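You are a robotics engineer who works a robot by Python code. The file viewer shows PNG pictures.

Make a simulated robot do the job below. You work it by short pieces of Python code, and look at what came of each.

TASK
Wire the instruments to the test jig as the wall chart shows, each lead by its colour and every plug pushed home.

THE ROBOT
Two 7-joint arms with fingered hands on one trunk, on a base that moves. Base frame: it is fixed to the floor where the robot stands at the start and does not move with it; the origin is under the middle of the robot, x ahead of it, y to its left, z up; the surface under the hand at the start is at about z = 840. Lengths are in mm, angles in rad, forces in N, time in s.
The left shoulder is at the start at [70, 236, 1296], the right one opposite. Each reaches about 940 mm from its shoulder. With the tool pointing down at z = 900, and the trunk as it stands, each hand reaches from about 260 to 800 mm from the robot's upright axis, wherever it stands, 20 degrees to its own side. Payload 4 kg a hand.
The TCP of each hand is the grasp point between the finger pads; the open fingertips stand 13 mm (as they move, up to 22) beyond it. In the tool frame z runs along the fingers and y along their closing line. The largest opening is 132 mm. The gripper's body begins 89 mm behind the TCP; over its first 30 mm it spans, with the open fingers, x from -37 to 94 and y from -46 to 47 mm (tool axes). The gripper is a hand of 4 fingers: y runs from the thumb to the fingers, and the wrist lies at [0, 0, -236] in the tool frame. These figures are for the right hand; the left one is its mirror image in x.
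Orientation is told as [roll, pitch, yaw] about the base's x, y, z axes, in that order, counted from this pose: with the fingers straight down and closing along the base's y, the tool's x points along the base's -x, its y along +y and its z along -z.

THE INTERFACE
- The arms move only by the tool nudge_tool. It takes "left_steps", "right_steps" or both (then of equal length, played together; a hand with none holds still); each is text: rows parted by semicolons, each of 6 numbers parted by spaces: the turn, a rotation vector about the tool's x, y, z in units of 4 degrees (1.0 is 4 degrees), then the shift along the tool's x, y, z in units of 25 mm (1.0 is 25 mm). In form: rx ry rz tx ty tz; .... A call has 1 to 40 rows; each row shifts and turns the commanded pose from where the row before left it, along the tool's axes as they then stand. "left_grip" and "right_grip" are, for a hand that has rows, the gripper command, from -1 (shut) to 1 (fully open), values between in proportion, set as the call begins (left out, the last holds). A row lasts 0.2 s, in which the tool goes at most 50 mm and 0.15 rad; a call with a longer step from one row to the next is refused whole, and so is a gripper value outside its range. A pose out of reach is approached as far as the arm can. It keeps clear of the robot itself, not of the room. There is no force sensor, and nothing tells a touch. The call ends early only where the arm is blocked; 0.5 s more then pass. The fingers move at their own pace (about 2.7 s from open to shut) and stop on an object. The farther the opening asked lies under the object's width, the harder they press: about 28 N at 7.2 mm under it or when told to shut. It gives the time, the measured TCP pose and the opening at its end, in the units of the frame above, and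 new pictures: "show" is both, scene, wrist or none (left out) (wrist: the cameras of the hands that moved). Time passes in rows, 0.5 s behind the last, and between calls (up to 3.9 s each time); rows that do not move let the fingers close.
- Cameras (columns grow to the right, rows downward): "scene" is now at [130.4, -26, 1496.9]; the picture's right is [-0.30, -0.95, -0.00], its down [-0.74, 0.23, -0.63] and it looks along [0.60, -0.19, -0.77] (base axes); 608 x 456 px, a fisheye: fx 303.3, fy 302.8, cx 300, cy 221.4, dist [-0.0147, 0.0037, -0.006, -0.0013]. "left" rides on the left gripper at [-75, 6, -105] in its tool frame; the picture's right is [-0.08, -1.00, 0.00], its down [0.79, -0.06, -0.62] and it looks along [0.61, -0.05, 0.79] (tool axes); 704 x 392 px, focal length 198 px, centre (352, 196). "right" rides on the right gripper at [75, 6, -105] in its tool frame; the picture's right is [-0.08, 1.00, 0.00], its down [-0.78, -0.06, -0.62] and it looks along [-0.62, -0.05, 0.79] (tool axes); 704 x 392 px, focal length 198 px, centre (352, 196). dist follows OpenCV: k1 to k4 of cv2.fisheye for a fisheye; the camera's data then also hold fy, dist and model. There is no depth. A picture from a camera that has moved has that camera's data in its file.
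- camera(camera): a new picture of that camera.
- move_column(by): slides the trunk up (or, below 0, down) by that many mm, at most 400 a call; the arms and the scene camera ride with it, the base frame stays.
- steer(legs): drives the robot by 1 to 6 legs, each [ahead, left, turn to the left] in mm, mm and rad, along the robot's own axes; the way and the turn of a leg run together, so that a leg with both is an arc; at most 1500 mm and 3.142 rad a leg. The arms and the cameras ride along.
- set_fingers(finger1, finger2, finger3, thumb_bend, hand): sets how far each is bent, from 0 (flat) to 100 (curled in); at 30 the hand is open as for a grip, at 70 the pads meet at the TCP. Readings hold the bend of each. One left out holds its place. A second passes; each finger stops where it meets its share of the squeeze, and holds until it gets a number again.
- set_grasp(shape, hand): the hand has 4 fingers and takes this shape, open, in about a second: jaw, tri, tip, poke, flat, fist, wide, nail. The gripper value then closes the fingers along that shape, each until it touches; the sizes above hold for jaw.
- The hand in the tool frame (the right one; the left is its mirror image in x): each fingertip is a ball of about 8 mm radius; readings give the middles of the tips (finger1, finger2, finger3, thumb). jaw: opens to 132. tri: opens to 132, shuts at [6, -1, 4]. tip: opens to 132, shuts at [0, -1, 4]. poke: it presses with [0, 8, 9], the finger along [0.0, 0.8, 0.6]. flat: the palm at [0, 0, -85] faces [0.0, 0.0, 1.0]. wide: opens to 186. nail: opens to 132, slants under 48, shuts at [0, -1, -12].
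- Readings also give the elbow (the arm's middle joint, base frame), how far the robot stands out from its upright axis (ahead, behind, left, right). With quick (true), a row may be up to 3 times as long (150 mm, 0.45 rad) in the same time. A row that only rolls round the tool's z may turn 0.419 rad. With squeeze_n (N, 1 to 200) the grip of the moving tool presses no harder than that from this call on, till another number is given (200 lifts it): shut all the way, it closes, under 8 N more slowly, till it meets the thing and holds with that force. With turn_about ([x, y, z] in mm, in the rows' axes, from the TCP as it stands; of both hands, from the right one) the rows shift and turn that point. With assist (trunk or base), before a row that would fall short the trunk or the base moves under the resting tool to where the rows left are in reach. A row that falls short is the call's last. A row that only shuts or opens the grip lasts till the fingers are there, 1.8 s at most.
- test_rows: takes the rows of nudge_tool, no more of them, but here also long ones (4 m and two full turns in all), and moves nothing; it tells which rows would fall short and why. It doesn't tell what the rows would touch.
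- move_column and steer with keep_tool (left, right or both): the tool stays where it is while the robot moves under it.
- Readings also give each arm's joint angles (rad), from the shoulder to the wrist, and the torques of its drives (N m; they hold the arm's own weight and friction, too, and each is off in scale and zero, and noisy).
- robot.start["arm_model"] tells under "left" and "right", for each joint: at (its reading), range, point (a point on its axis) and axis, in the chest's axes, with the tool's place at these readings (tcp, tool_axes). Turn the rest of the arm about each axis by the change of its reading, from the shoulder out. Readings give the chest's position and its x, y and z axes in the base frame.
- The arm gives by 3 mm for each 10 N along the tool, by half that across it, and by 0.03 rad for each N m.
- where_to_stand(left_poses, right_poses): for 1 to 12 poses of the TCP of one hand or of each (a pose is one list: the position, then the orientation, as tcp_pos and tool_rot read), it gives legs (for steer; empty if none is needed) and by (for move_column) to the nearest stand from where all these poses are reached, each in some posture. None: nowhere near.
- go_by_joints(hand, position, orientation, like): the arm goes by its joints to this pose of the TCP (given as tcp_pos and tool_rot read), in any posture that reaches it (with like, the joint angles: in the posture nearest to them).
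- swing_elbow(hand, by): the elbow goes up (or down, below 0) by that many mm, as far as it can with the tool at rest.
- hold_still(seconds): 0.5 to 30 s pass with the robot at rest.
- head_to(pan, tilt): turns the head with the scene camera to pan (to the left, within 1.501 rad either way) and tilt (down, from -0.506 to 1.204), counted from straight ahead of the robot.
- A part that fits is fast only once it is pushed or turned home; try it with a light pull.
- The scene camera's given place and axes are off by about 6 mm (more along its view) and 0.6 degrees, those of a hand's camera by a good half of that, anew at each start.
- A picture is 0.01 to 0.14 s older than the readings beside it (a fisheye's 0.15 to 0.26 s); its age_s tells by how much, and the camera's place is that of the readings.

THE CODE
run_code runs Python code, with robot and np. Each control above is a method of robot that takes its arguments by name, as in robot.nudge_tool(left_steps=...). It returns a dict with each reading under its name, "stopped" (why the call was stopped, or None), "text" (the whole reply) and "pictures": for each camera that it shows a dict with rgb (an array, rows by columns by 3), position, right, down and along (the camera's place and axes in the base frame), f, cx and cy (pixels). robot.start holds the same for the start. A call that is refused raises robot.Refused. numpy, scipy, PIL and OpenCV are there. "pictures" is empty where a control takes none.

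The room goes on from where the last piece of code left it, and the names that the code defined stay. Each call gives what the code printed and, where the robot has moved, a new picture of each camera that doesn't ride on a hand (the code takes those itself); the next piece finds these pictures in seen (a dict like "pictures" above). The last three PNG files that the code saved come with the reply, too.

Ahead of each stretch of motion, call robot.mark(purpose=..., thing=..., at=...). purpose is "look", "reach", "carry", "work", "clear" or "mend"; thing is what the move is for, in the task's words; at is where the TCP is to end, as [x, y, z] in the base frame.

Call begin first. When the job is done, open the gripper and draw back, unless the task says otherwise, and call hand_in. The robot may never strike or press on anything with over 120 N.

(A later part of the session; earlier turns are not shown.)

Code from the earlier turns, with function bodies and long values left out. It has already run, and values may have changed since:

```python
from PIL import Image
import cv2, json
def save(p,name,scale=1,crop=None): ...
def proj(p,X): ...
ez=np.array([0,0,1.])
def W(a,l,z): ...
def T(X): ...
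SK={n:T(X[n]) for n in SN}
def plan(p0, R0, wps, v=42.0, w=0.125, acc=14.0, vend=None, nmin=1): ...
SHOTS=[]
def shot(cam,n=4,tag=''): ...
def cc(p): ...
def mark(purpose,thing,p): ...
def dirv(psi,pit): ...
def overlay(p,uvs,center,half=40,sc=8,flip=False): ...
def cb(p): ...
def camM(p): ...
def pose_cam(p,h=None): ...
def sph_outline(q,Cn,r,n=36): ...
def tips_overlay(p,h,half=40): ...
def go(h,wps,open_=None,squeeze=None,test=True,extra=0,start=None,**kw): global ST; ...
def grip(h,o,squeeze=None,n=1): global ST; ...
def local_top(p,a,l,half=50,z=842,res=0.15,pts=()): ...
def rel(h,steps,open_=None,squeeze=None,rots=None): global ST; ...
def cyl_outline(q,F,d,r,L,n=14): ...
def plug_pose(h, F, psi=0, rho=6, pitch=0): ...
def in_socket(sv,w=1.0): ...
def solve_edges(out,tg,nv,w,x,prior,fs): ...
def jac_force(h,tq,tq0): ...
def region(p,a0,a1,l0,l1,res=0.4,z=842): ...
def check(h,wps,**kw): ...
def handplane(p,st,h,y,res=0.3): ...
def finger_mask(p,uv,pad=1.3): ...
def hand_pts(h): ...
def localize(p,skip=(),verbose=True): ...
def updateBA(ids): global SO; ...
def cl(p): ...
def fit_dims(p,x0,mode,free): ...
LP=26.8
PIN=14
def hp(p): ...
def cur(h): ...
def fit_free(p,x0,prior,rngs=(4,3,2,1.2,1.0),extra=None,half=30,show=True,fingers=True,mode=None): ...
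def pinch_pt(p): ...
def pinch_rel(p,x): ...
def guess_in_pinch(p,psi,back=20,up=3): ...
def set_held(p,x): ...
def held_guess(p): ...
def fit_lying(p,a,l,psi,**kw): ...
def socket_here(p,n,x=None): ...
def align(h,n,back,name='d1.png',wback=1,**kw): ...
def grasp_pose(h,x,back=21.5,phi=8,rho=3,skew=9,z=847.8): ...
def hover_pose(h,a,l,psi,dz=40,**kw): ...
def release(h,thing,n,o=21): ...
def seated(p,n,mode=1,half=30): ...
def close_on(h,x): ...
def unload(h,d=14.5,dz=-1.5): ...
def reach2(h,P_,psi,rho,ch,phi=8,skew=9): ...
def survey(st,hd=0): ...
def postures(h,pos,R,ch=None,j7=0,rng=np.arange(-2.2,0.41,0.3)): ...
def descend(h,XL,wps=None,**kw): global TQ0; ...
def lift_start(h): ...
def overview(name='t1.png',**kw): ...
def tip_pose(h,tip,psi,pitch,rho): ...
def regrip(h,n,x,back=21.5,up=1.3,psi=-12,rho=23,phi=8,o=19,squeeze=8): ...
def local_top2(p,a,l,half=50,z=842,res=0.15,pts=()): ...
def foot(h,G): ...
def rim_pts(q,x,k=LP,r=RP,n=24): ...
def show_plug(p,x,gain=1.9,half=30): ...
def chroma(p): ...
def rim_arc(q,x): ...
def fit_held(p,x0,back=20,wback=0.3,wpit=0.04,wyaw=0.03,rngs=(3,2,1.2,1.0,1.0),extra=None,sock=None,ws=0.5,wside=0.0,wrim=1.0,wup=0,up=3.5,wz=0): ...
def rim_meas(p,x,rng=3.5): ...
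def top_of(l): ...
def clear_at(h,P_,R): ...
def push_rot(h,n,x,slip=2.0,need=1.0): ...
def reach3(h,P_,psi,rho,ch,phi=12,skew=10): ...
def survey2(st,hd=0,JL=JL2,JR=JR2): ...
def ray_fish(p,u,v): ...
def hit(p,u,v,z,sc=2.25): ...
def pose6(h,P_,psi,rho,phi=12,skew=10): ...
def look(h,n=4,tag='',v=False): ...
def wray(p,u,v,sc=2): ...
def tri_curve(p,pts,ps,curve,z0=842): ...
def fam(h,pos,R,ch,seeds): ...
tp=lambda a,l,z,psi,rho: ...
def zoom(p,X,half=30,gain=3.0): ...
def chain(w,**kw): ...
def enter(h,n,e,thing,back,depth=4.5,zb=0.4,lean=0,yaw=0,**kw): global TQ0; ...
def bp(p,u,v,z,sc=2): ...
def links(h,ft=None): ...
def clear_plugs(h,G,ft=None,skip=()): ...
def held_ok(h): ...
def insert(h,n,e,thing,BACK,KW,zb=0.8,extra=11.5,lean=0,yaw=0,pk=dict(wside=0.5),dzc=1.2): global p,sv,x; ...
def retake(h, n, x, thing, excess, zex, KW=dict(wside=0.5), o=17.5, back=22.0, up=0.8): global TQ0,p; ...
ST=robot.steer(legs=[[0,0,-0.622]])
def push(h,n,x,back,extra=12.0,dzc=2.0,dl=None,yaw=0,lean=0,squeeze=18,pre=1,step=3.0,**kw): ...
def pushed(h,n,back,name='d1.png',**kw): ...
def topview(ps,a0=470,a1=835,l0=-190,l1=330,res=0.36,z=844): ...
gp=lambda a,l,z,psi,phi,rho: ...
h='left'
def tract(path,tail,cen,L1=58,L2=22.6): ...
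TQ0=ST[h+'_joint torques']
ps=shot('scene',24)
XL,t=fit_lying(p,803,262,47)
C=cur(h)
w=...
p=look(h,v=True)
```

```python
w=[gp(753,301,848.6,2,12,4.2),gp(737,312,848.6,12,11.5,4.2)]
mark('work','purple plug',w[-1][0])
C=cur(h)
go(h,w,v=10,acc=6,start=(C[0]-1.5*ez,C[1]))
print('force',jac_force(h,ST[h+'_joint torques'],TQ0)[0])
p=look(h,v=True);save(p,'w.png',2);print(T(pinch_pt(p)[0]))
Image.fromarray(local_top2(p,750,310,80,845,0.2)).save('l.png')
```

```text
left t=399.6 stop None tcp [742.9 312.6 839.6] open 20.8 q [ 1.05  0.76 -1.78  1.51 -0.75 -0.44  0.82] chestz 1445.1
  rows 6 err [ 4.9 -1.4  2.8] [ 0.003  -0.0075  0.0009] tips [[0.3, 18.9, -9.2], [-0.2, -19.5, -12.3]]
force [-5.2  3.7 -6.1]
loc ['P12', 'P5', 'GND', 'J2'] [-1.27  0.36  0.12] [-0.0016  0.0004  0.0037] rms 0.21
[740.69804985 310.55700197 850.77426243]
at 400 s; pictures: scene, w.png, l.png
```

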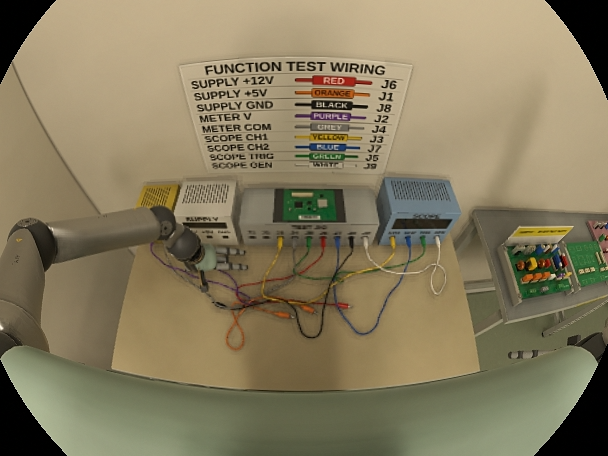

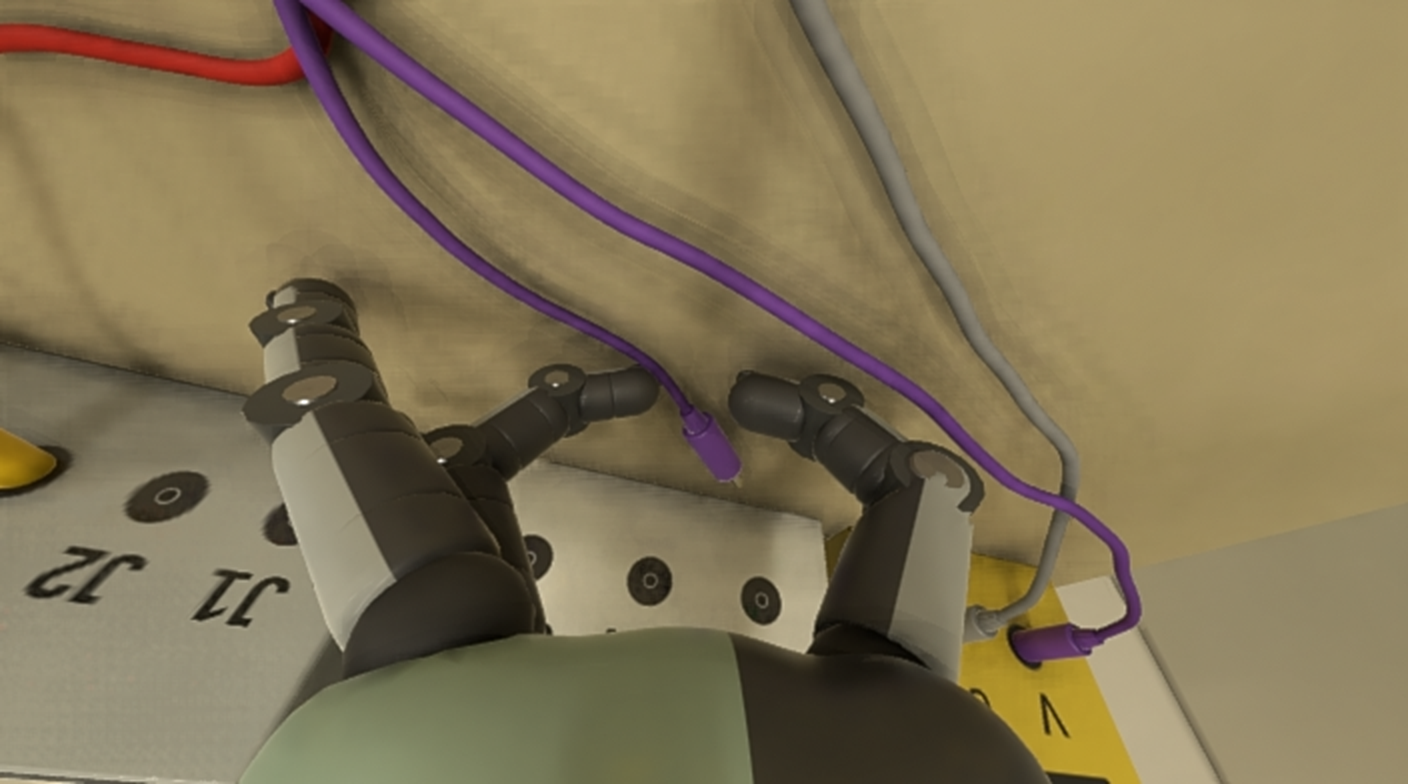

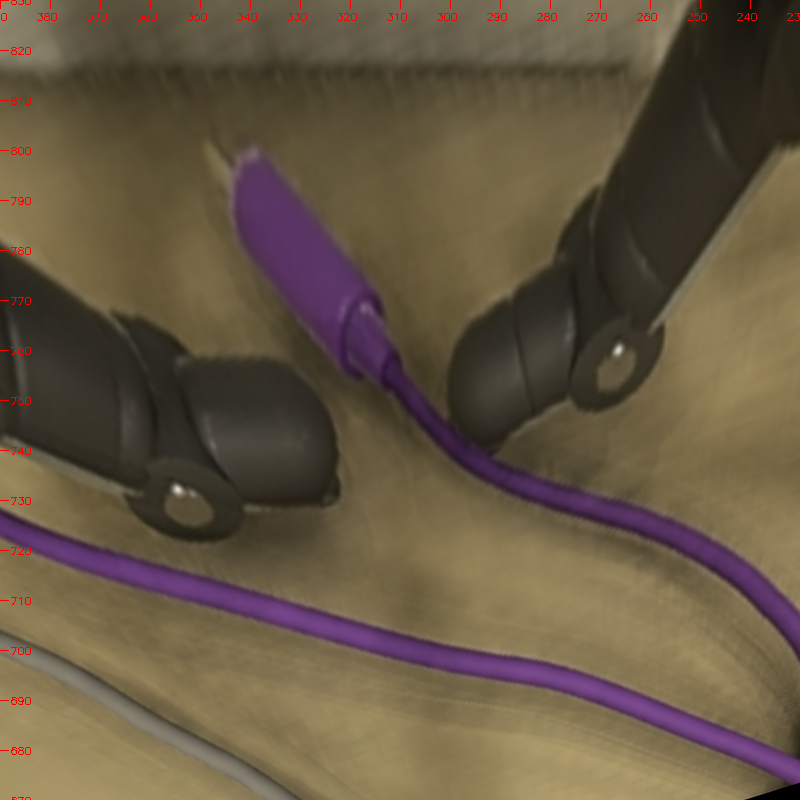

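```python
XL,t=fit_lying(p,774,326,37);Image.fromarray(t).save('d0.png')
for sk in (18,20,22):
    G=grasp_pose(h,XL,back=21,phi=12,rho=4.2,skew=sk)
    print(sk,[(round(a,1),b) for a,b in clear_at(h,*G)[:3]])
foot(h,G);print();foot(h,cur(h))
```

```text
plug [784.88, 336.88, 846.2, 39.89, 0.0] tip [795.6 345.9 846.2] res 0.25 med 0.03 n 54
18 [(np.float64(-11.2), 2), (np.float64(-5.3), 7), (np.float64(6.9), 5)]
20 [(np.float64(-8.1), 2), (np.float64(-2.6), 7), (np.float64(8.9), 5)]
22 [(np.float64(-4.9), 2), (np.float64(0.2), 7), (np.float64(11.0), 5)]
0 [777.2 218.4 850.3] under 1.8
1 [774.6 304.6 846.1] under -2.4
2 [821.1 231.9 860. ] under 11.5
3 [761.7 340.9 846.2] under -2.3
6 [771.9 228.  862.1] under 12.1
13 [754.5 361.8 846.6] under -3.4
15 [780.2 283.7 852.6] under 4.1

0 [738.5 205.9 854. ] under 5.5
1 [744.3 291.9 849.8] under 1.3
2 [783.5 214.9 863.6] under 15.1
3 [735.1 329.3 849.9] under 1.4
6 [734.1 215.9 865.8] under 15.8
13 [730.  350.8 850.2] under 0.2
15 [747.9 270.6 856.3] under 7.8
at 400 s; pictures: d0.png
```

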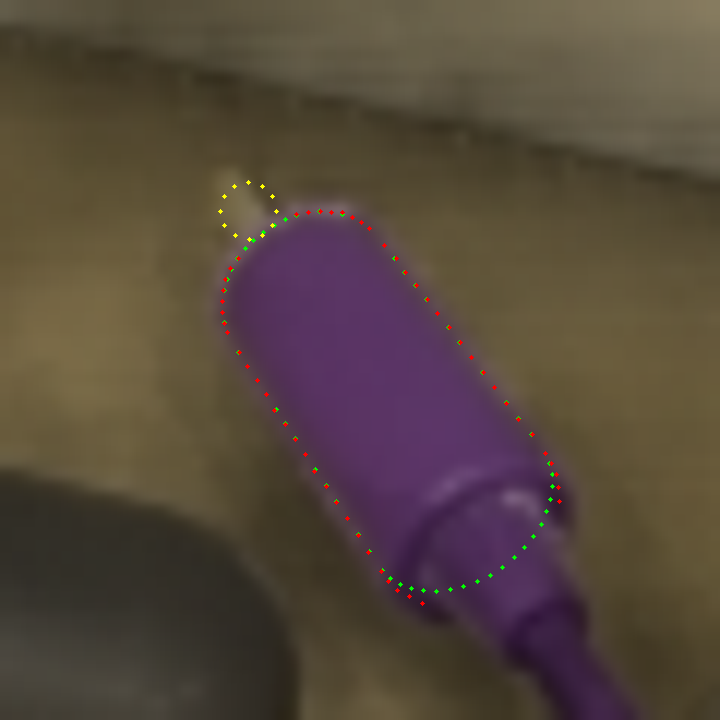

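```python
G=gp(766.5,322,848.2,14,12,4.2)
print([(round(a,1),b) for a,b in clear_at(h,*G)[:3]])
C=cur(h)
# the command stands about 5 mm behind and 2.8 below the measured pose
st=(C[0]+W(-4.9,1.4,-2.8),C[1])
mark('reach','purple plug',G[0])
w=[gp(752,312.5,848.8,13,12,4.2),G]
go(h,w,v=8,acc=5,start=st,open_=16.5)
print('force',jac_force(h,ST[h+'_joint torques'],TQ0)[0],ST[h+'_fingertips'])
p=look(h,v=True);save(p,'w.png',2);print(T(pinch_pt(p)[0]))
x,t=fit_lying(p,775,328,45);Image.fromarray(t).save('d0.png');print(pinch_rel(p,x))
Image.fromarray(local_top2(p,760,320,80,845,0.2)).save('l.png')
```

```text
[(np.float64(3.7), 2), (np.float64(8.1), 7), (np.float64(17.4), 5)]
left t=401.3 stop None tcp [770.2 319.4 837. ] open 17.0 q [ 1.07  0.71 -1.78  1.4  -0.77 -0.38  0.82] chestz 1444.3
  rows 6 err [ 1.8 -2.   0.7] [ 0.0059  0.0101 -0.0096] tips [[0.3, 16.4, -11.3], [-0.1, -16.1, -13.5]]
force [ 1.3  4.  -3.6] [[-22.9, 100.7, -10.5], [0.3, 16.4, -11.3], [23.4, 99.2, -9.1], [-0.1, -16.1, -13.5]]
loc ['P12', 'P5', 'J1', 'J2'] [-0.25  0.05  0.83] [-0.0018 -0.0005  0.0003] rms 1.92
[768.22349472 318.87386362 850.67983036]
plug [785.57, 337.65, 846.2, 45.53, -0.0] tip [795.4 347.6 846.2] res 0.46 med 0.20 n 25
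[25.54984836  1.12809587  4.40446716]
at 401 s; pictures: scene, w.png, d0.png, l.png
```

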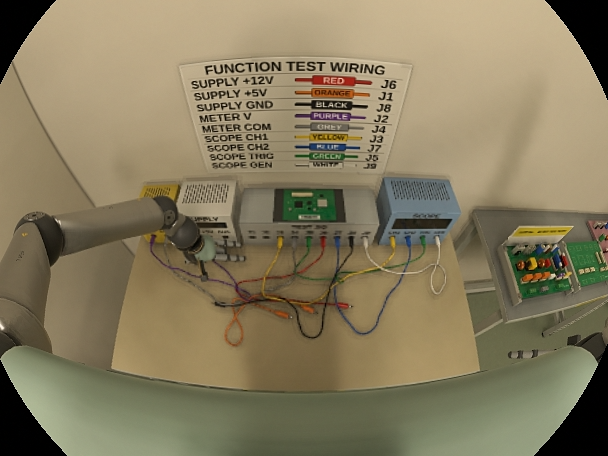

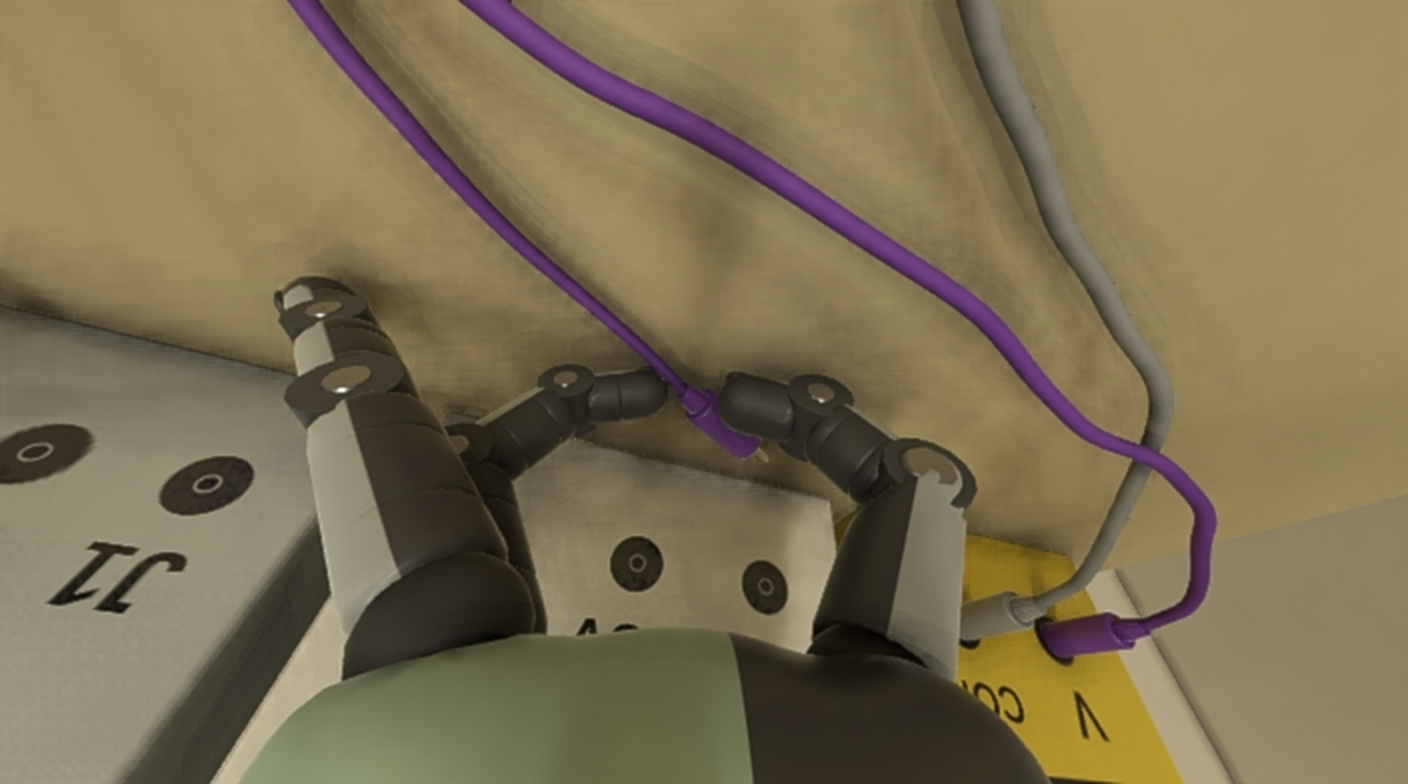

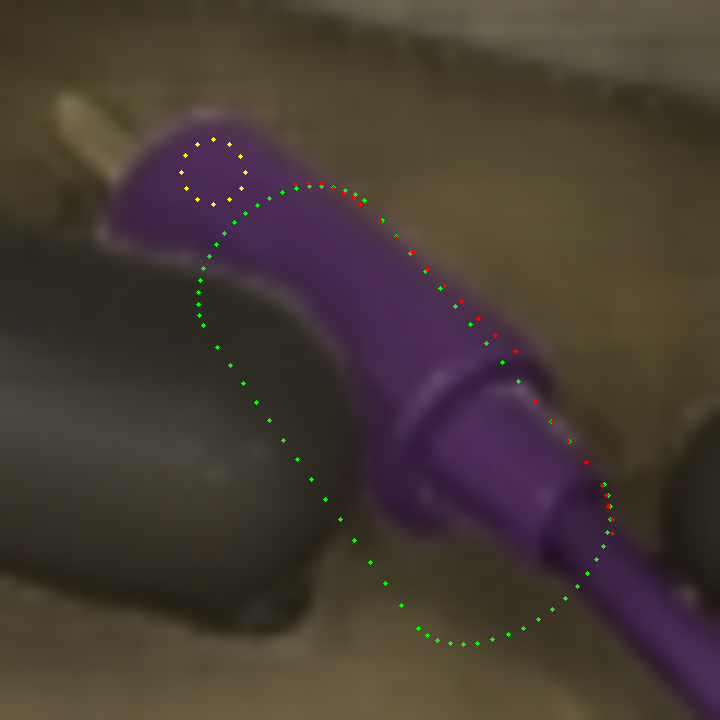

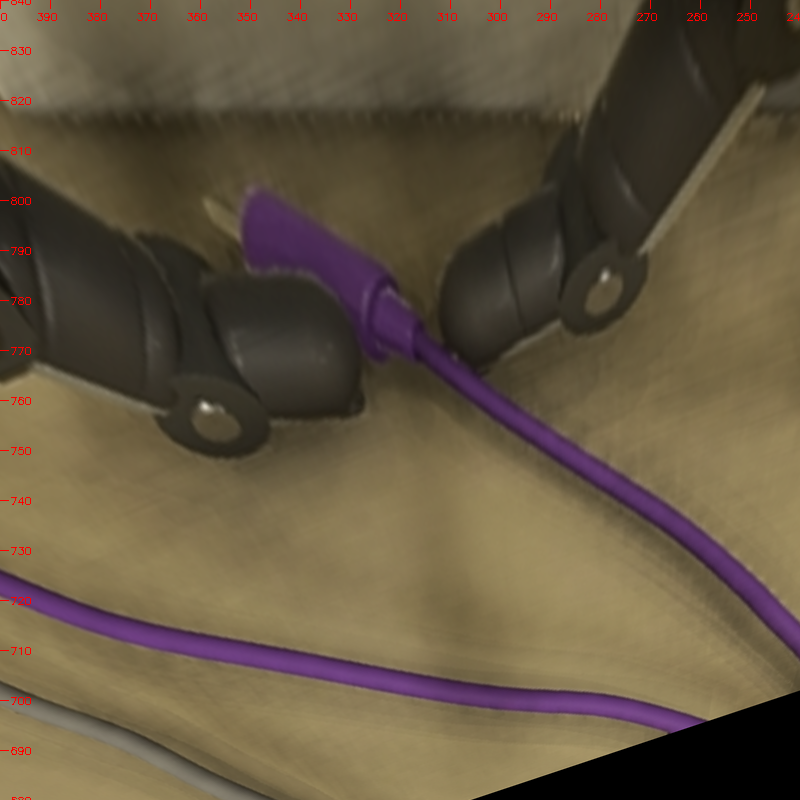

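```python
rel(h,[(0.6,0.8,0),(0,0,0),(0,0,0),(0,0,0)],open_=0,squeeze=5)
print('force',jac_force(h,ST[h+'_joint torques'],TQ0)[0],ST[h+'_fingertips'],ST[h+'_bend'])
p=look(h,v=True);save(p,'w.png',2);print(T(pinch_pt(p)[0]))
Image.fromarray(local_top2(p,780,325,50,846,0.125)).save('l.png')
```

```text
left t=402.8 stop None tcp [771.9 321.3 837.1] open 5.0 q [ 1.07  0.72 -1.78  1.4  -0.76 -0.37  0.81] chestz 1443.9
  asked [0.6 0.8 0. ] moved [2.6 0.8 0. ] turned [-0.36 -0.17 -0.14] tips [[-0.2, 8.8, -12.1], [0.0, -12.4, -13.9]] tq [14.11, 4.61, 7.69, 1.51, 0.4, -0.41, -0.15]
force [-0.8  3.3 -2.7] [[-22.5, 96.2, -6.5], [-0.2, 8.8, -12.1], [22.3, 94.4, -4.7], [0.0, -12.4, -13.9]] [7.0, 75.0, 10.0, 90.0]
loc ['P12', 'P5', 'J1', 'J2'] [-0.7   1.51 -0.41] [-0.0011  0.0005 -0.0004] rms 1.57
[769.50382252 323.07050263 850.65312561]
at 403 s; pictures: scene, w.png, l.png
```

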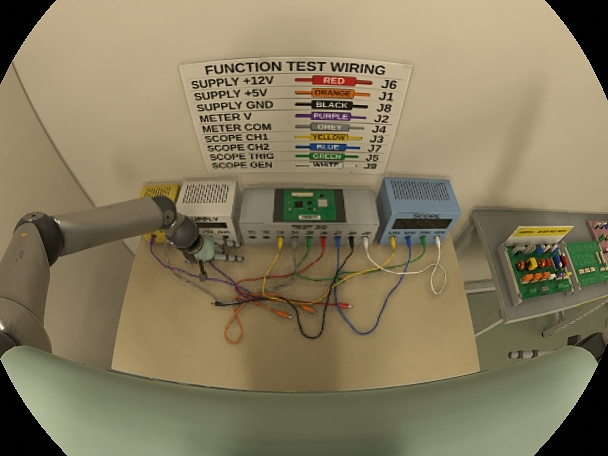

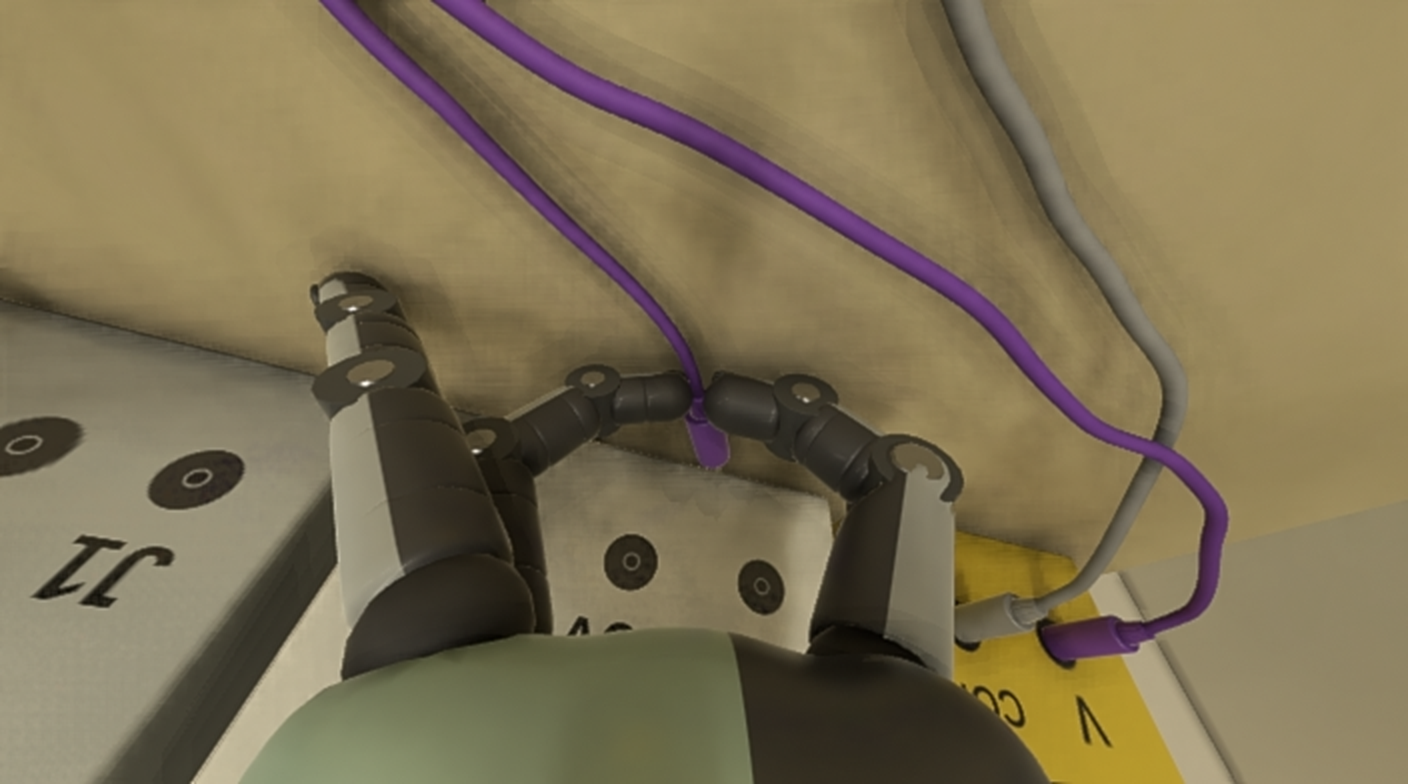

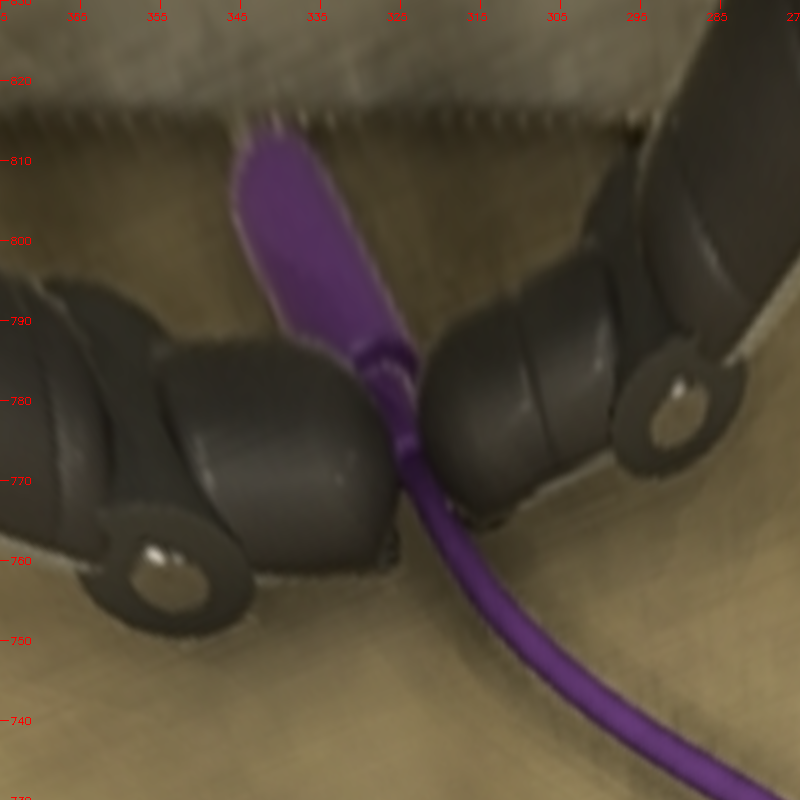

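```python
x,t=fit_lying(p,792,334,26);Image.fromarray(t).save('d0.png');pr=pinch_rel(p,x);print(pr);set_held(p,x);BACK=pr[0]
s=SK['J2']
C=cur(h)
w=[(C[0]+W(-3,-2,10),C[1]),plug_pose(h,(795,290,878),psi=14,rho=8,pitch=0)]
check(h,w)
mark('carry','purple plug',plug_pose(h,(s[0]-22,s[1],s[2]),psi=0,rho=17)[0])
go(h,w,squeeze=6,v=16,acc=7,start=lift_start(h))
p=look(h,v=True);save(p,'w.png',2)
x,t=fit_held(p,held_guess(p),back=BACK,wrim=0,wback=0.7,wside=0.7,wup=0.2,up=4.5,wpit=0.02);Image.fromarray(t).save('d1.png');print(ST[h+'_fingertips'])
```

```text
plug [802.73, 339.07, 846.2, 26.91, -0.0] tip [815.2 345.4 846.2] res 0.05 med 0.02 n 35
[36.86972298 -0.42392274  4.4990314 ]
  clearance panel 5.0 (0, 2) of 5 bench 6.8
left t=404.5 stop None tcp [760.7 281.5 867.9] open 1.4 q [ 1.11  0.76 -1.78  1.54 -0.76 -0.35  0.66] chestz 1444.6
  rows 6 err [-0.8  0.5 -1.1] [ 0.0061 -0.0038  0.006 ] tips [[0.0, 8.4, -11.2], [0.1, -10.4, -11.9]]
loc ['P5', 'GND'] [-0.9   1.14  0.43] [-0.0015 -0.0001 -0.0002] rms 0.21
plug [793.33, 285.28, 870.41, 5.12, -8.03] tip [807.1 286.5 868.5] res 0.11 med 0.07 n 27
  pinch back, side, up [36.9  0.2  5. ]
[[-22.8, 92.2, -3.2], [0.0, 8.4, -11.2], [22.9, 90.4, -2.7], [0.1, -10.4, -11.9]]
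at 404 s; pictures: scene, d0.png, w.png, d1.png
```

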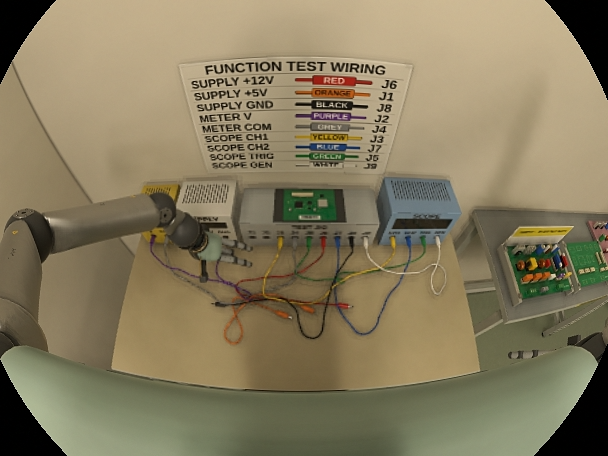

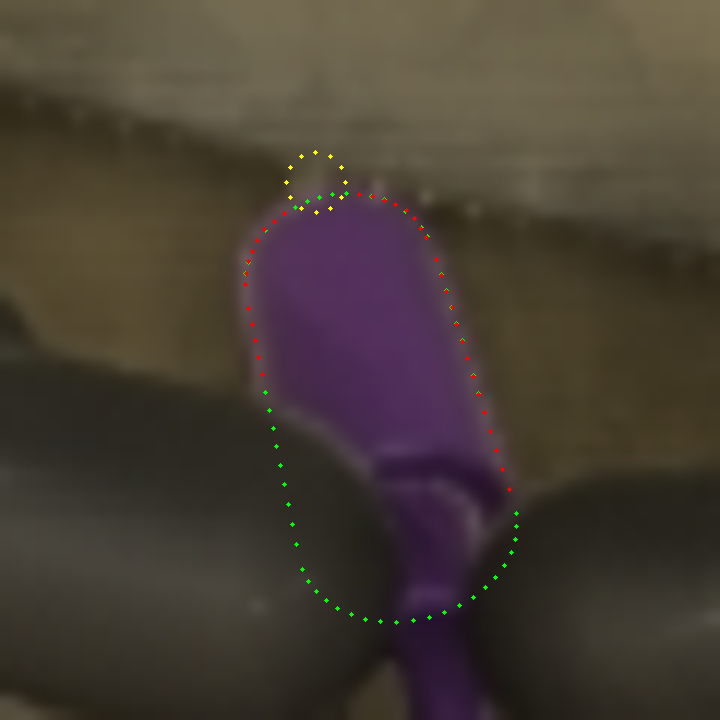

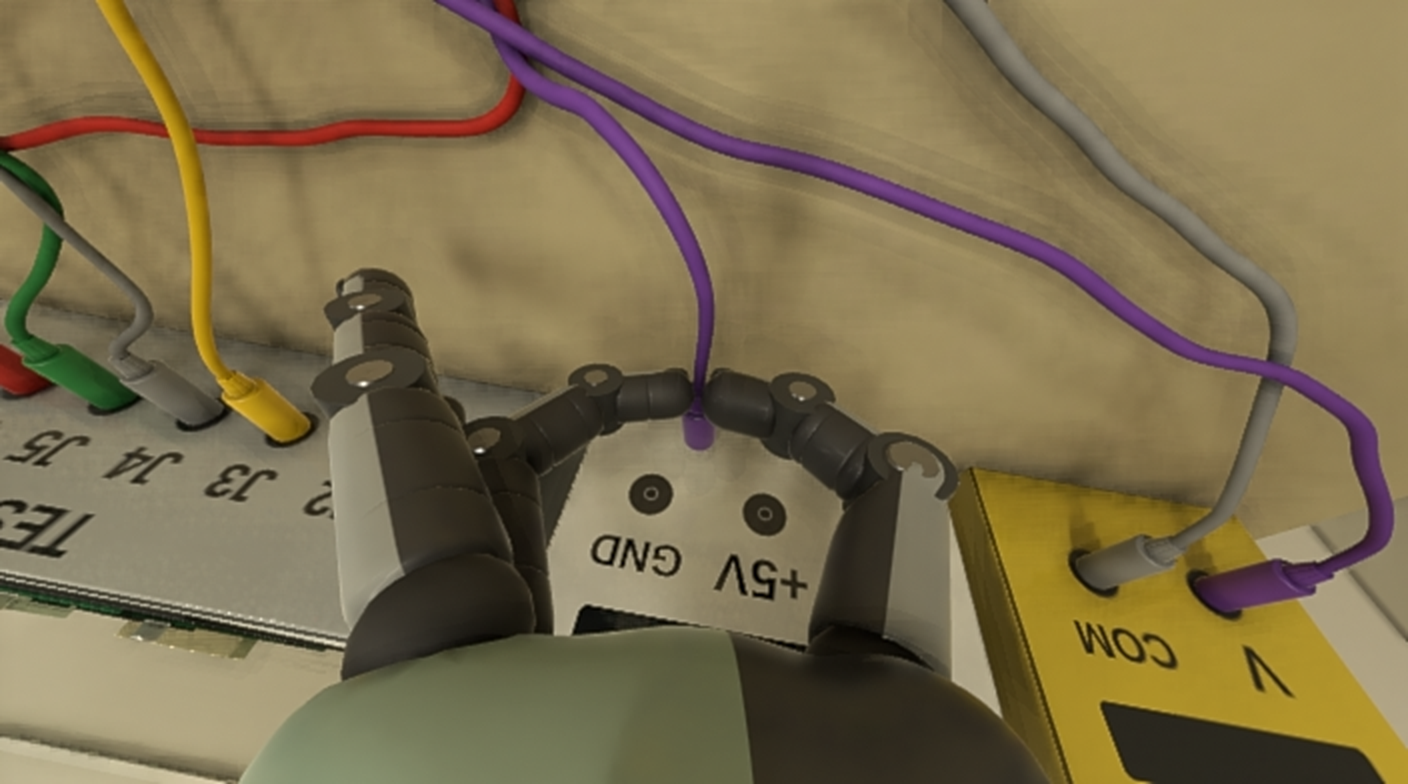

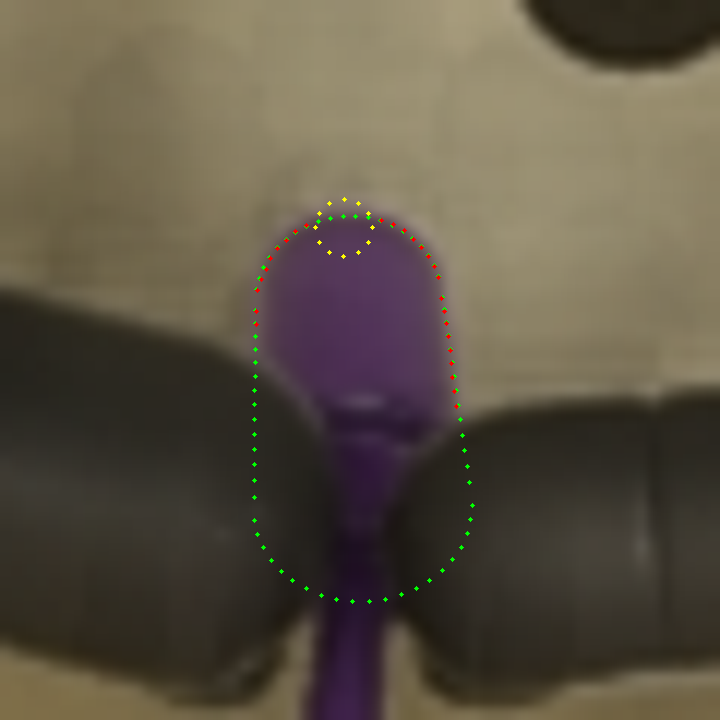

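```python
set_held(p,x);ft=ST[h+'_fingertips'];PBOOT=SHOTS[-2]
w=[plug_pose(h,(790,225,888),psi=-3,rho=16,pitch=-2),plug_pose(h,(794,170,888),psi=-6,rho=18,pitch=0),plug_pose(h,(s[0]-25,s[1],s[2]),psi=-3,rho=18,pitch=0)]
check(h,w)
C=cur(h);print([clear_plugs(h,Q,ft) for Q in plan(*C,w,v=22,acc=8)])
Q=plug_pose(h,(s[0]-6,s[1],s[2]),psi=-3,rho=18,pitch=0);print(clear_plugs(h,Q,ft),clear_at(h,*Q)[:2])
go(h,w,v=22,acc=8)
KW=dict(wrim=0,wback=0.7,wside=0.7,wup=0.3,up=5,wpit=0.01)
p,x,sv,e=align(h,'J2',BACK,**KW);save(p,'w.png',2);print(ST[h+'_fingertips'])
```

```text
clearance panel 10.5 (6, 17) of 7 bench 29.8
[[], [], [], [], [], [], [], [], [('J4', np.float64(23.3), 6)]]
[('J4', np.float64(17.7), 6), ('J3', np.float64(14.3), 1)] [(np.float64(23.94930413923555), 2), (np.float64(29.6683384726972), 13)]
left t=406.7 stop None tcp [768.1 145.7 879.7] open 1.3 q [ 1.05  0.65 -1.77  1.58 -0.51 -0.39  0.56] chestz 1446.1
  rows 9 err [ 1.  -1.8  1.8] [-0.0051  0.0047  0.0013] tips [[0.0, 8.4, -11.2], [0.1, -10.4, -11.9]]
loc ['P12', 'P5', 'GND', 'J1', 'J2'] [ 1.34  1.22 -1.1 ] [0.0001 0.0005 0.0033] rms 1.32
plug [801.38, 143.65, 882.14, -7.74, -4.01] tip [815.2 141.8 881.2] res 0.12 med 0.09 n 21
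  pinch back, side, up [36.9  0.   5. ]
socket J2 offset from map [-0.13 -0.22] n 26
tip - socket [-9.59 -5.06 -2.66] [14.0, 74.0, 14.0, 89.0]
[[-22.6, 90.7, -4.0], [0.0, 8.4, -11.2], [22.9, 90.4, -2.7], [0.1, -10.4, -11.9]]
at 407 s; pictures: scene, d1.png, w.png
```

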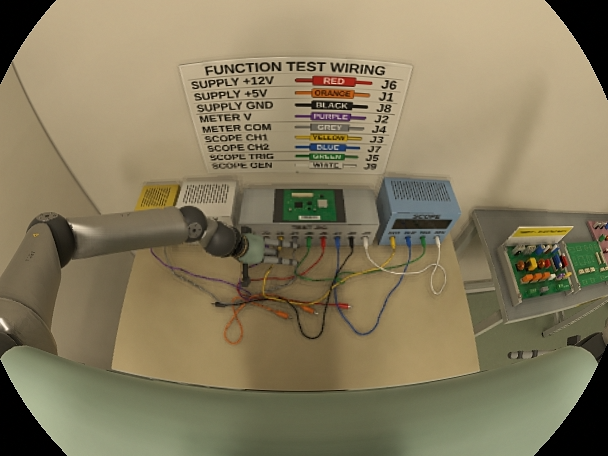

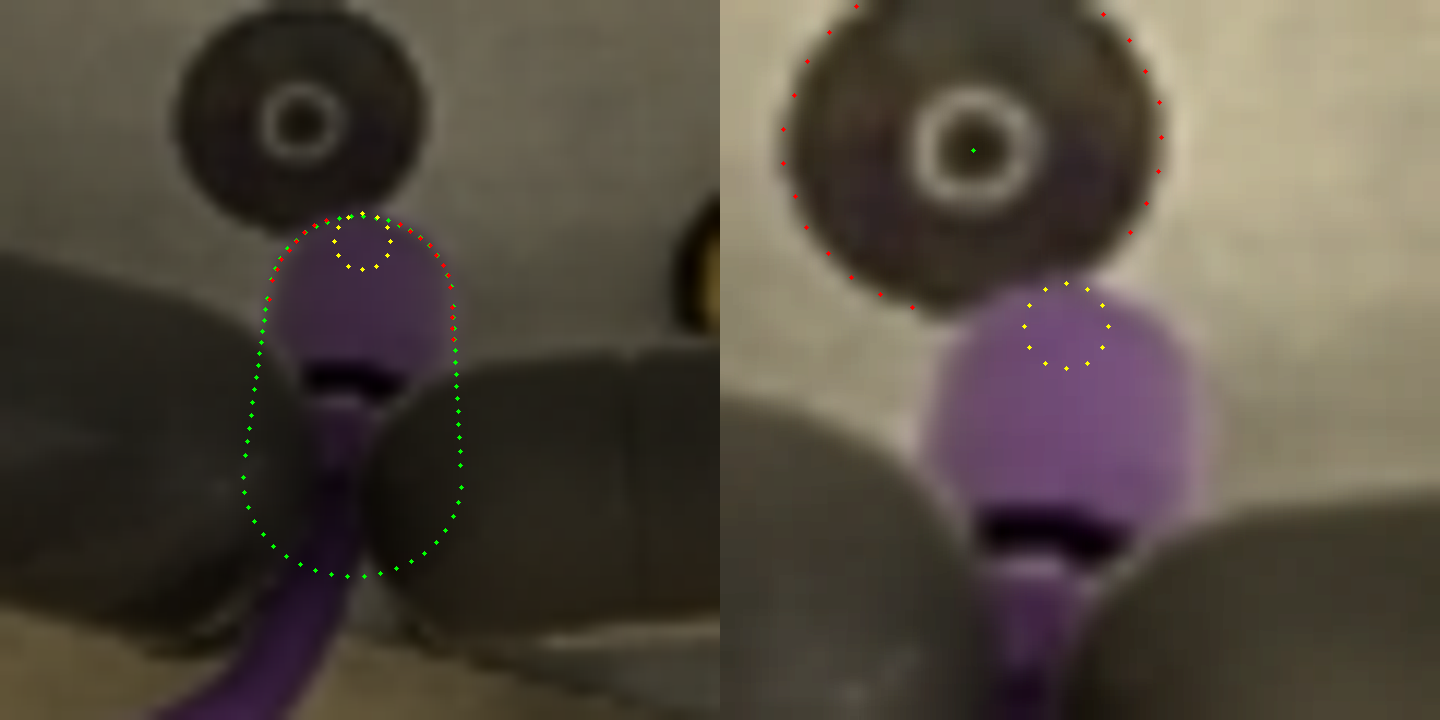

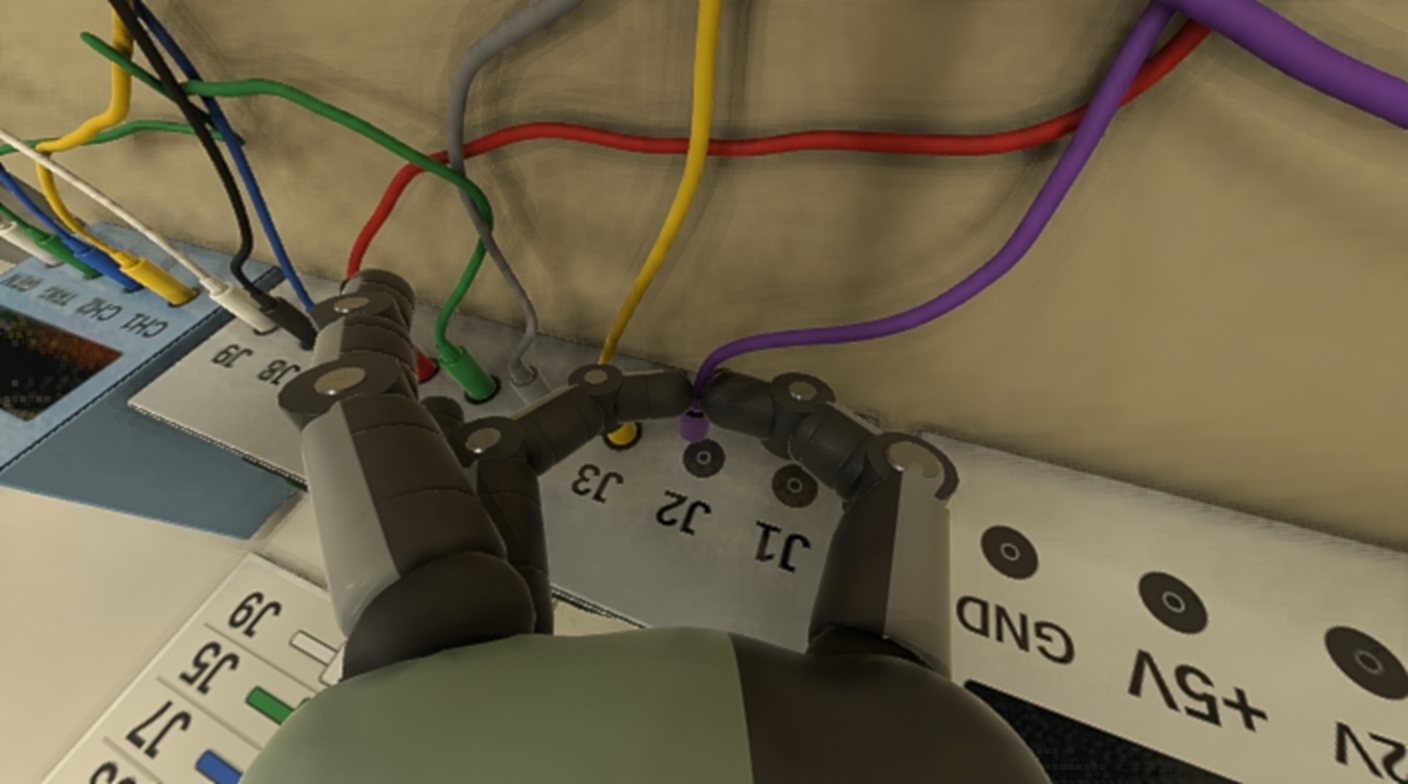

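```python
def rim_pts(p,x,back=LP,r=6.2):
    d=dirv(x[3],x[4]);c=W(*x[:3])-back*d;u=np.cross(d,ez);u/=np.linalg.norm(u);v=np.cross(u,d)
    return np.array([proj(cl(p),c+r*(np.cos(t)*u+np.sin(t)*v)) for t in np.linspace(0,2*np.pi,48,endpoint=False)])
def rim_view(p,x):
    t=overlay(p,[(rim_pts(p,x),(0,255,0)),(rim_pts(p,x,0),(255,0,0))],proj(cl(p),W(*x[:3])-10*dirv(x[3],x[4])),16,22,True)
    return np.clip(t.astype(float)*1.8,0,255).astype(np.uint8)
pb=[q for q in SHOTS if q['cam']=='left'][-3]
xb=np.array([802.73,339.07,846.2,26.91,0])
Image.fromarray(np.hstack([rim_view(pb,xb),rim_view(p,x)])).save('z.png')
```

```text
at 407 s; pictures: z.png
```

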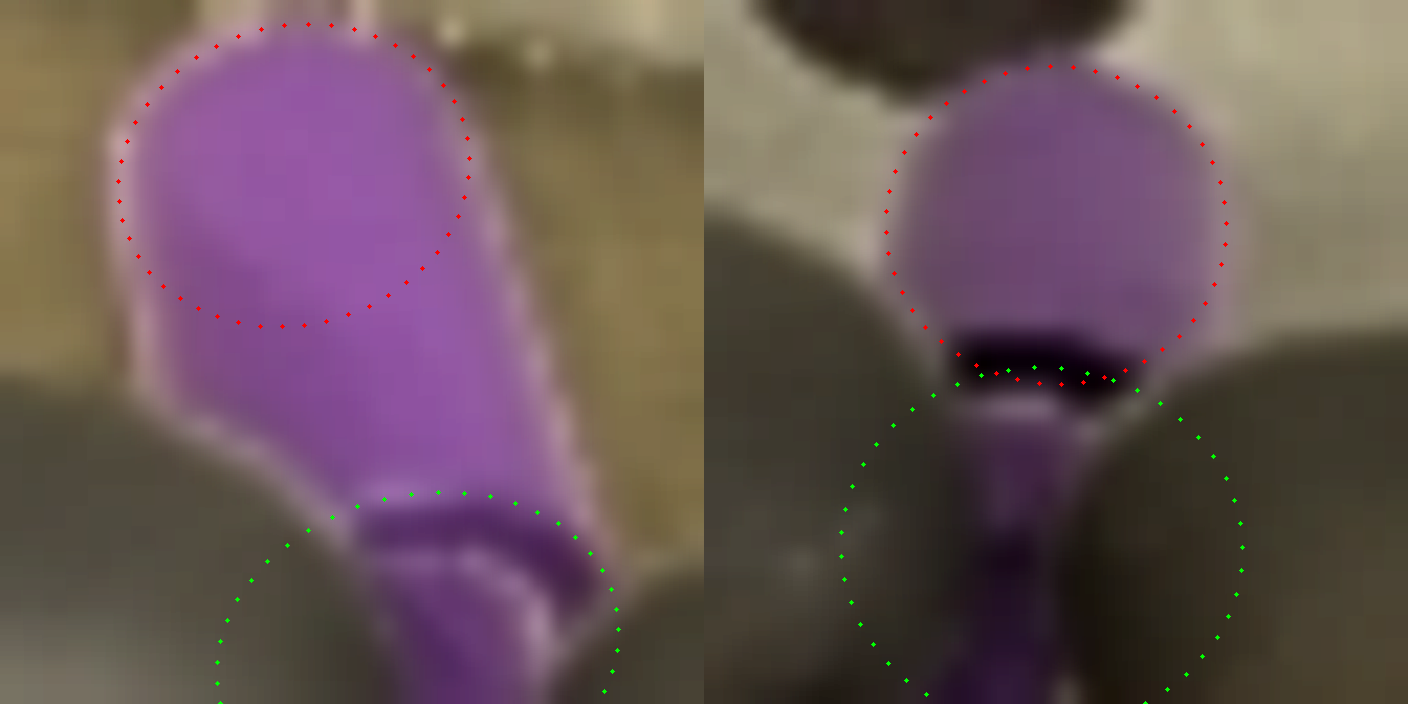

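```python
from scipy.ndimage import map_coordinates
def rim_edge(p,x):
    # signed offset (px) from the model's tail rim to the light-to-dark edge, along the picture's axis direction
    q=cl(p);d=dirv(x[3],x[4]);c=W(*x[:3])-LP*d;v=q['position']-c;v-=(v@d)*d;v/=np.linalg.norm(v);u=np.cross(d,v)
    g=p['rgb'].astype(float).mean(2);offs=[]
    for t in np.radians([-14,-7,0,7,14]):
        P0=c+6.2*(np.cos(t)*v+np.sin(t)*u);a=np.array(proj(q,P0));b=np.array(proj(q,P0+d));n=(b-a)/np.linalg.norm(b-a)
        ss=np.arange(-4,4.01,0.1);pr=map_coordinates(g,[a[1]+ss*n[1],a[0]+ss*n[0]],order=3);gr=np.gradient(pr)
        offs.append(ss[np.argmax(gr)])
    return np.median(offs),np.round(offs,1)
print('bench',rim_edge(pb,xb),'now',rim_edge(p,x))
RB=rim_edge(pb,xb)[0]
def fit_boot(p,x0,back,wback=0.7,wup=0.25,up=5,sock=None,ws=0.5):
    q=cl(p);x=np.array(x0,float)
    for it in range(3):
        d=dirv(x[3],x[4]);c=W(*x[:3])-LP*d;v=q['position']-c;v-=(v@d)*d;v/=np.linalg.norm(v)
        a=np.array(proj(q,c+6.2*v));n=np.array(proj(q,c+6.2*v+d))-a;n/=np.linalg.norm(n);tgt=a+(rim_edge(p,x)[0]-RB)*n
        def prior(y):
            pr=pinch_rel(p,y);dd=dirv(y[3],y[4]);m=np.array(proj(q,W(*y[:3])-LP*dd+6.2*v))
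            r=[(pr[0]-back)*wback,pr[1]*0.7,(pr[2]-up)*wup,2.5*((m-tgt)@n)]
            return np.r_[r,in_socket(sock,ws)(y)] if sock is not None else np.array(r)
        x,t=fit_free(p,x,prior,(1.5,1.0,1.0),None,half=30)
    print('  pinch',np.round(pinch_rel(p,x),1));return x,t
for wb,wu in((0.7,0.05),(0.7,0.7),(0.05,0.7),(0.01,0.01)):
    x2,t=fit_boot(p,x,36.9,wb,wu);print('tip',T(W(*x2[:3])+PIN*dirv(x2[3],x2[4]))-sv)
ps=shot('scene',24);u,v=proj(cc(ps),W(800,147,884))
im=ps['rgb'][int(v)-20:int(v)+25,int(u)-35:int(u)+35]
Image.fromarray(np.clip(cv2.resize(im.astype(np.float32),None,fx=15,fy=15,interpolation=cv2.INTER_CUBIC)*1.3,0,255).astype(np.uint8)).save('z.png')
```

```text
bench (np.float64(-0.6999999999999971), array([-1.2, -0.8, -0.5, -0.6, -0.7])) now (np.float64(1.600000000000005), array([1.8, 1.6, 1.6, 1.6, 1.1]))
plug [801.16, 143.65, 882.14, -8.98, -7.56] tip [814.9 141.5 880.3] res 0.12 med 0.10 n 22
plug [801.18, 143.66, 882.15, -8.87, -7.22] tip [814.9 141.5 880.4] res 0.11 med 0.08 n 22
plug [801.17, 143.65, 882.14, -8.89, -7.25] tip [814.9 141.5 880.4] res 0.12 med 0.09 n 22
  pinch [36.9  0.   2.9]
tip [-9.91087925 -5.32018365 -3.44554735]
plug [801.96, 143.64, 882.18, -8.53, -6.46] tip [815.7 141.6 880.6] res 0.18 med 0.13 n 23
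plug [801.92, 143.63, 882.18, -8.5, -6.31] tip [815.7 141.6 880.6] res 0.16 med 0.15 n 23
plug [801.91, 143.63, 882.17, -8.48, -6.28] tip [815.7 141.6 880.6] res 0.16 med 0.15 n 23
  pinch [37.6  0.   3.4]
tip [-9.12902854 -5.24444329 -3.17297006]
plug [806.47, 142.27, 880.03, -8.71, -6.47] tip [820.2 140.2 878.5] res 0.07 med 0.06 n 23
plug [805.96, 142.4, 880.24, -8.63, -6.25] tip [819.7 140.3 878.7] res 0.08 med 0.06 n 23
plug [806.2, 142.33, 880.14, -8.68, -6.35] tip [820.  140.2 878.6] res 0.08 med 0.06 n 23
  pinch [42.2  0.   5. ]
tip [-4.85433837 -6.59309451 -5.2218216 ]
plug [807.48, 142.0, 879.6, -8.66, -6.32] tip [821.2 139.9 878.1] res 0.07 med 0.05 n 23
plug [807.92, 141.88, 879.43, -8.54, -5.92] tip [821.7 139.8 878. ] res 0.07 med 0.03 n 23
plug [808.06, 141.85, 879.38, -8.59, -6.04] tip [821.8 139.8 877.9] res 0.07 med 0.03 n 24
  pinch [44.2  0.   5.8]
tip [-2.98466871 -7.05293726 -5.90923324]
at 407 s; pictures: z.png
```

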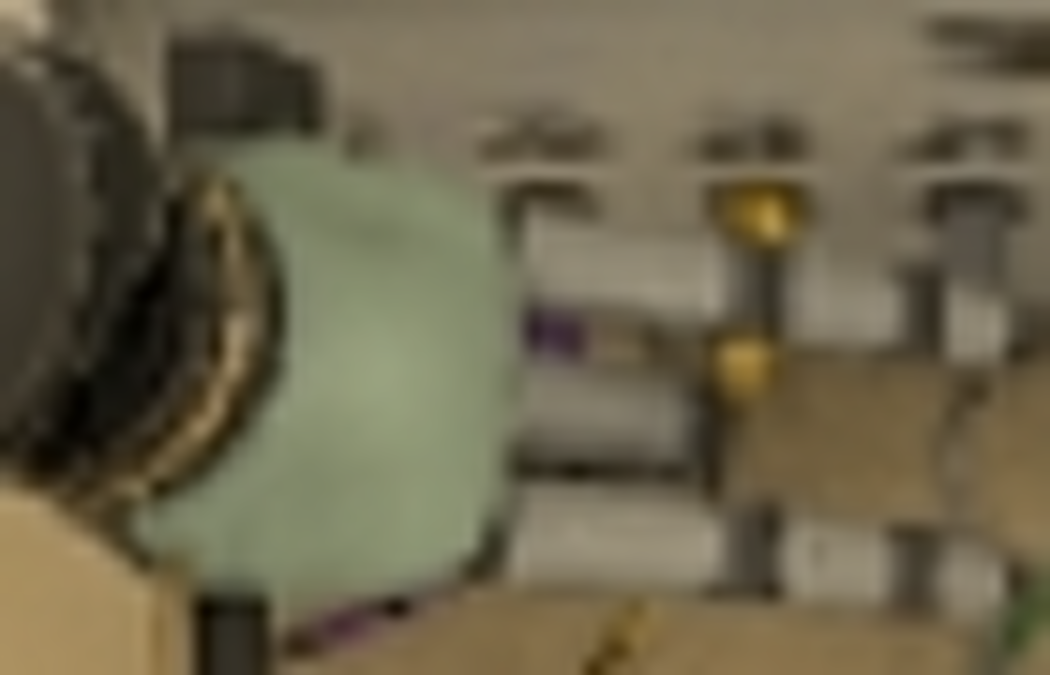

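```python
p2=look(h,n=32,v=True)
xa=np.array([801.17,143.65,882.14,-8.89,-7.25]);xb2=np.array([806.2,142.33,880.14,-8.68,-6.35])
def ghost(p,x):
    d=dirv(x[3],x[4]);c=W(*x[:3]);u=np.cross(d,ez);u/=np.linalg.norm(u);v=np.cross(u,d);o=[]
    for t in np.linspace(0,2*np.pi,36,endpoint=False):
        b=T(c+6.2*(np.cos(t)*u+np.sin(t)*v));b[0]=2*824.7-b[0];o.append(proj(cl(p),W(*b)))
    return np.array(o)
cen=proj(cl(p2),W(*sv))
f=p2['rgb'].astype(float);ch=((f[...,2]-f[...,1])/(f.mean(2)+10))
q2=dict(p2);q2['rgb']=np.clip(np.stack([ch]*3,2)*420+150,0,255).astype(np.uint8)
a=overlay(q2,[(ghost(p2,xa),(255,0,0)),(ghost(p2,xb2),(0,255,0))],cen,18,20,True)
b=overlay(p2,[],cen,18,20,True);b=np.clip(b.astype(float)*3.2,0,255).astype(np.uint8)
Image.fromarray(np.hstack([a,b])).save('z.png')
```

```text
loc ['P12', 'P5', 'GND', 'J1', 'J2'] [ 1.46  1.1  -1.14] [0.0004 0.0005 0.004 ] rms 1.25
at 407 s; pictures: z.png
```

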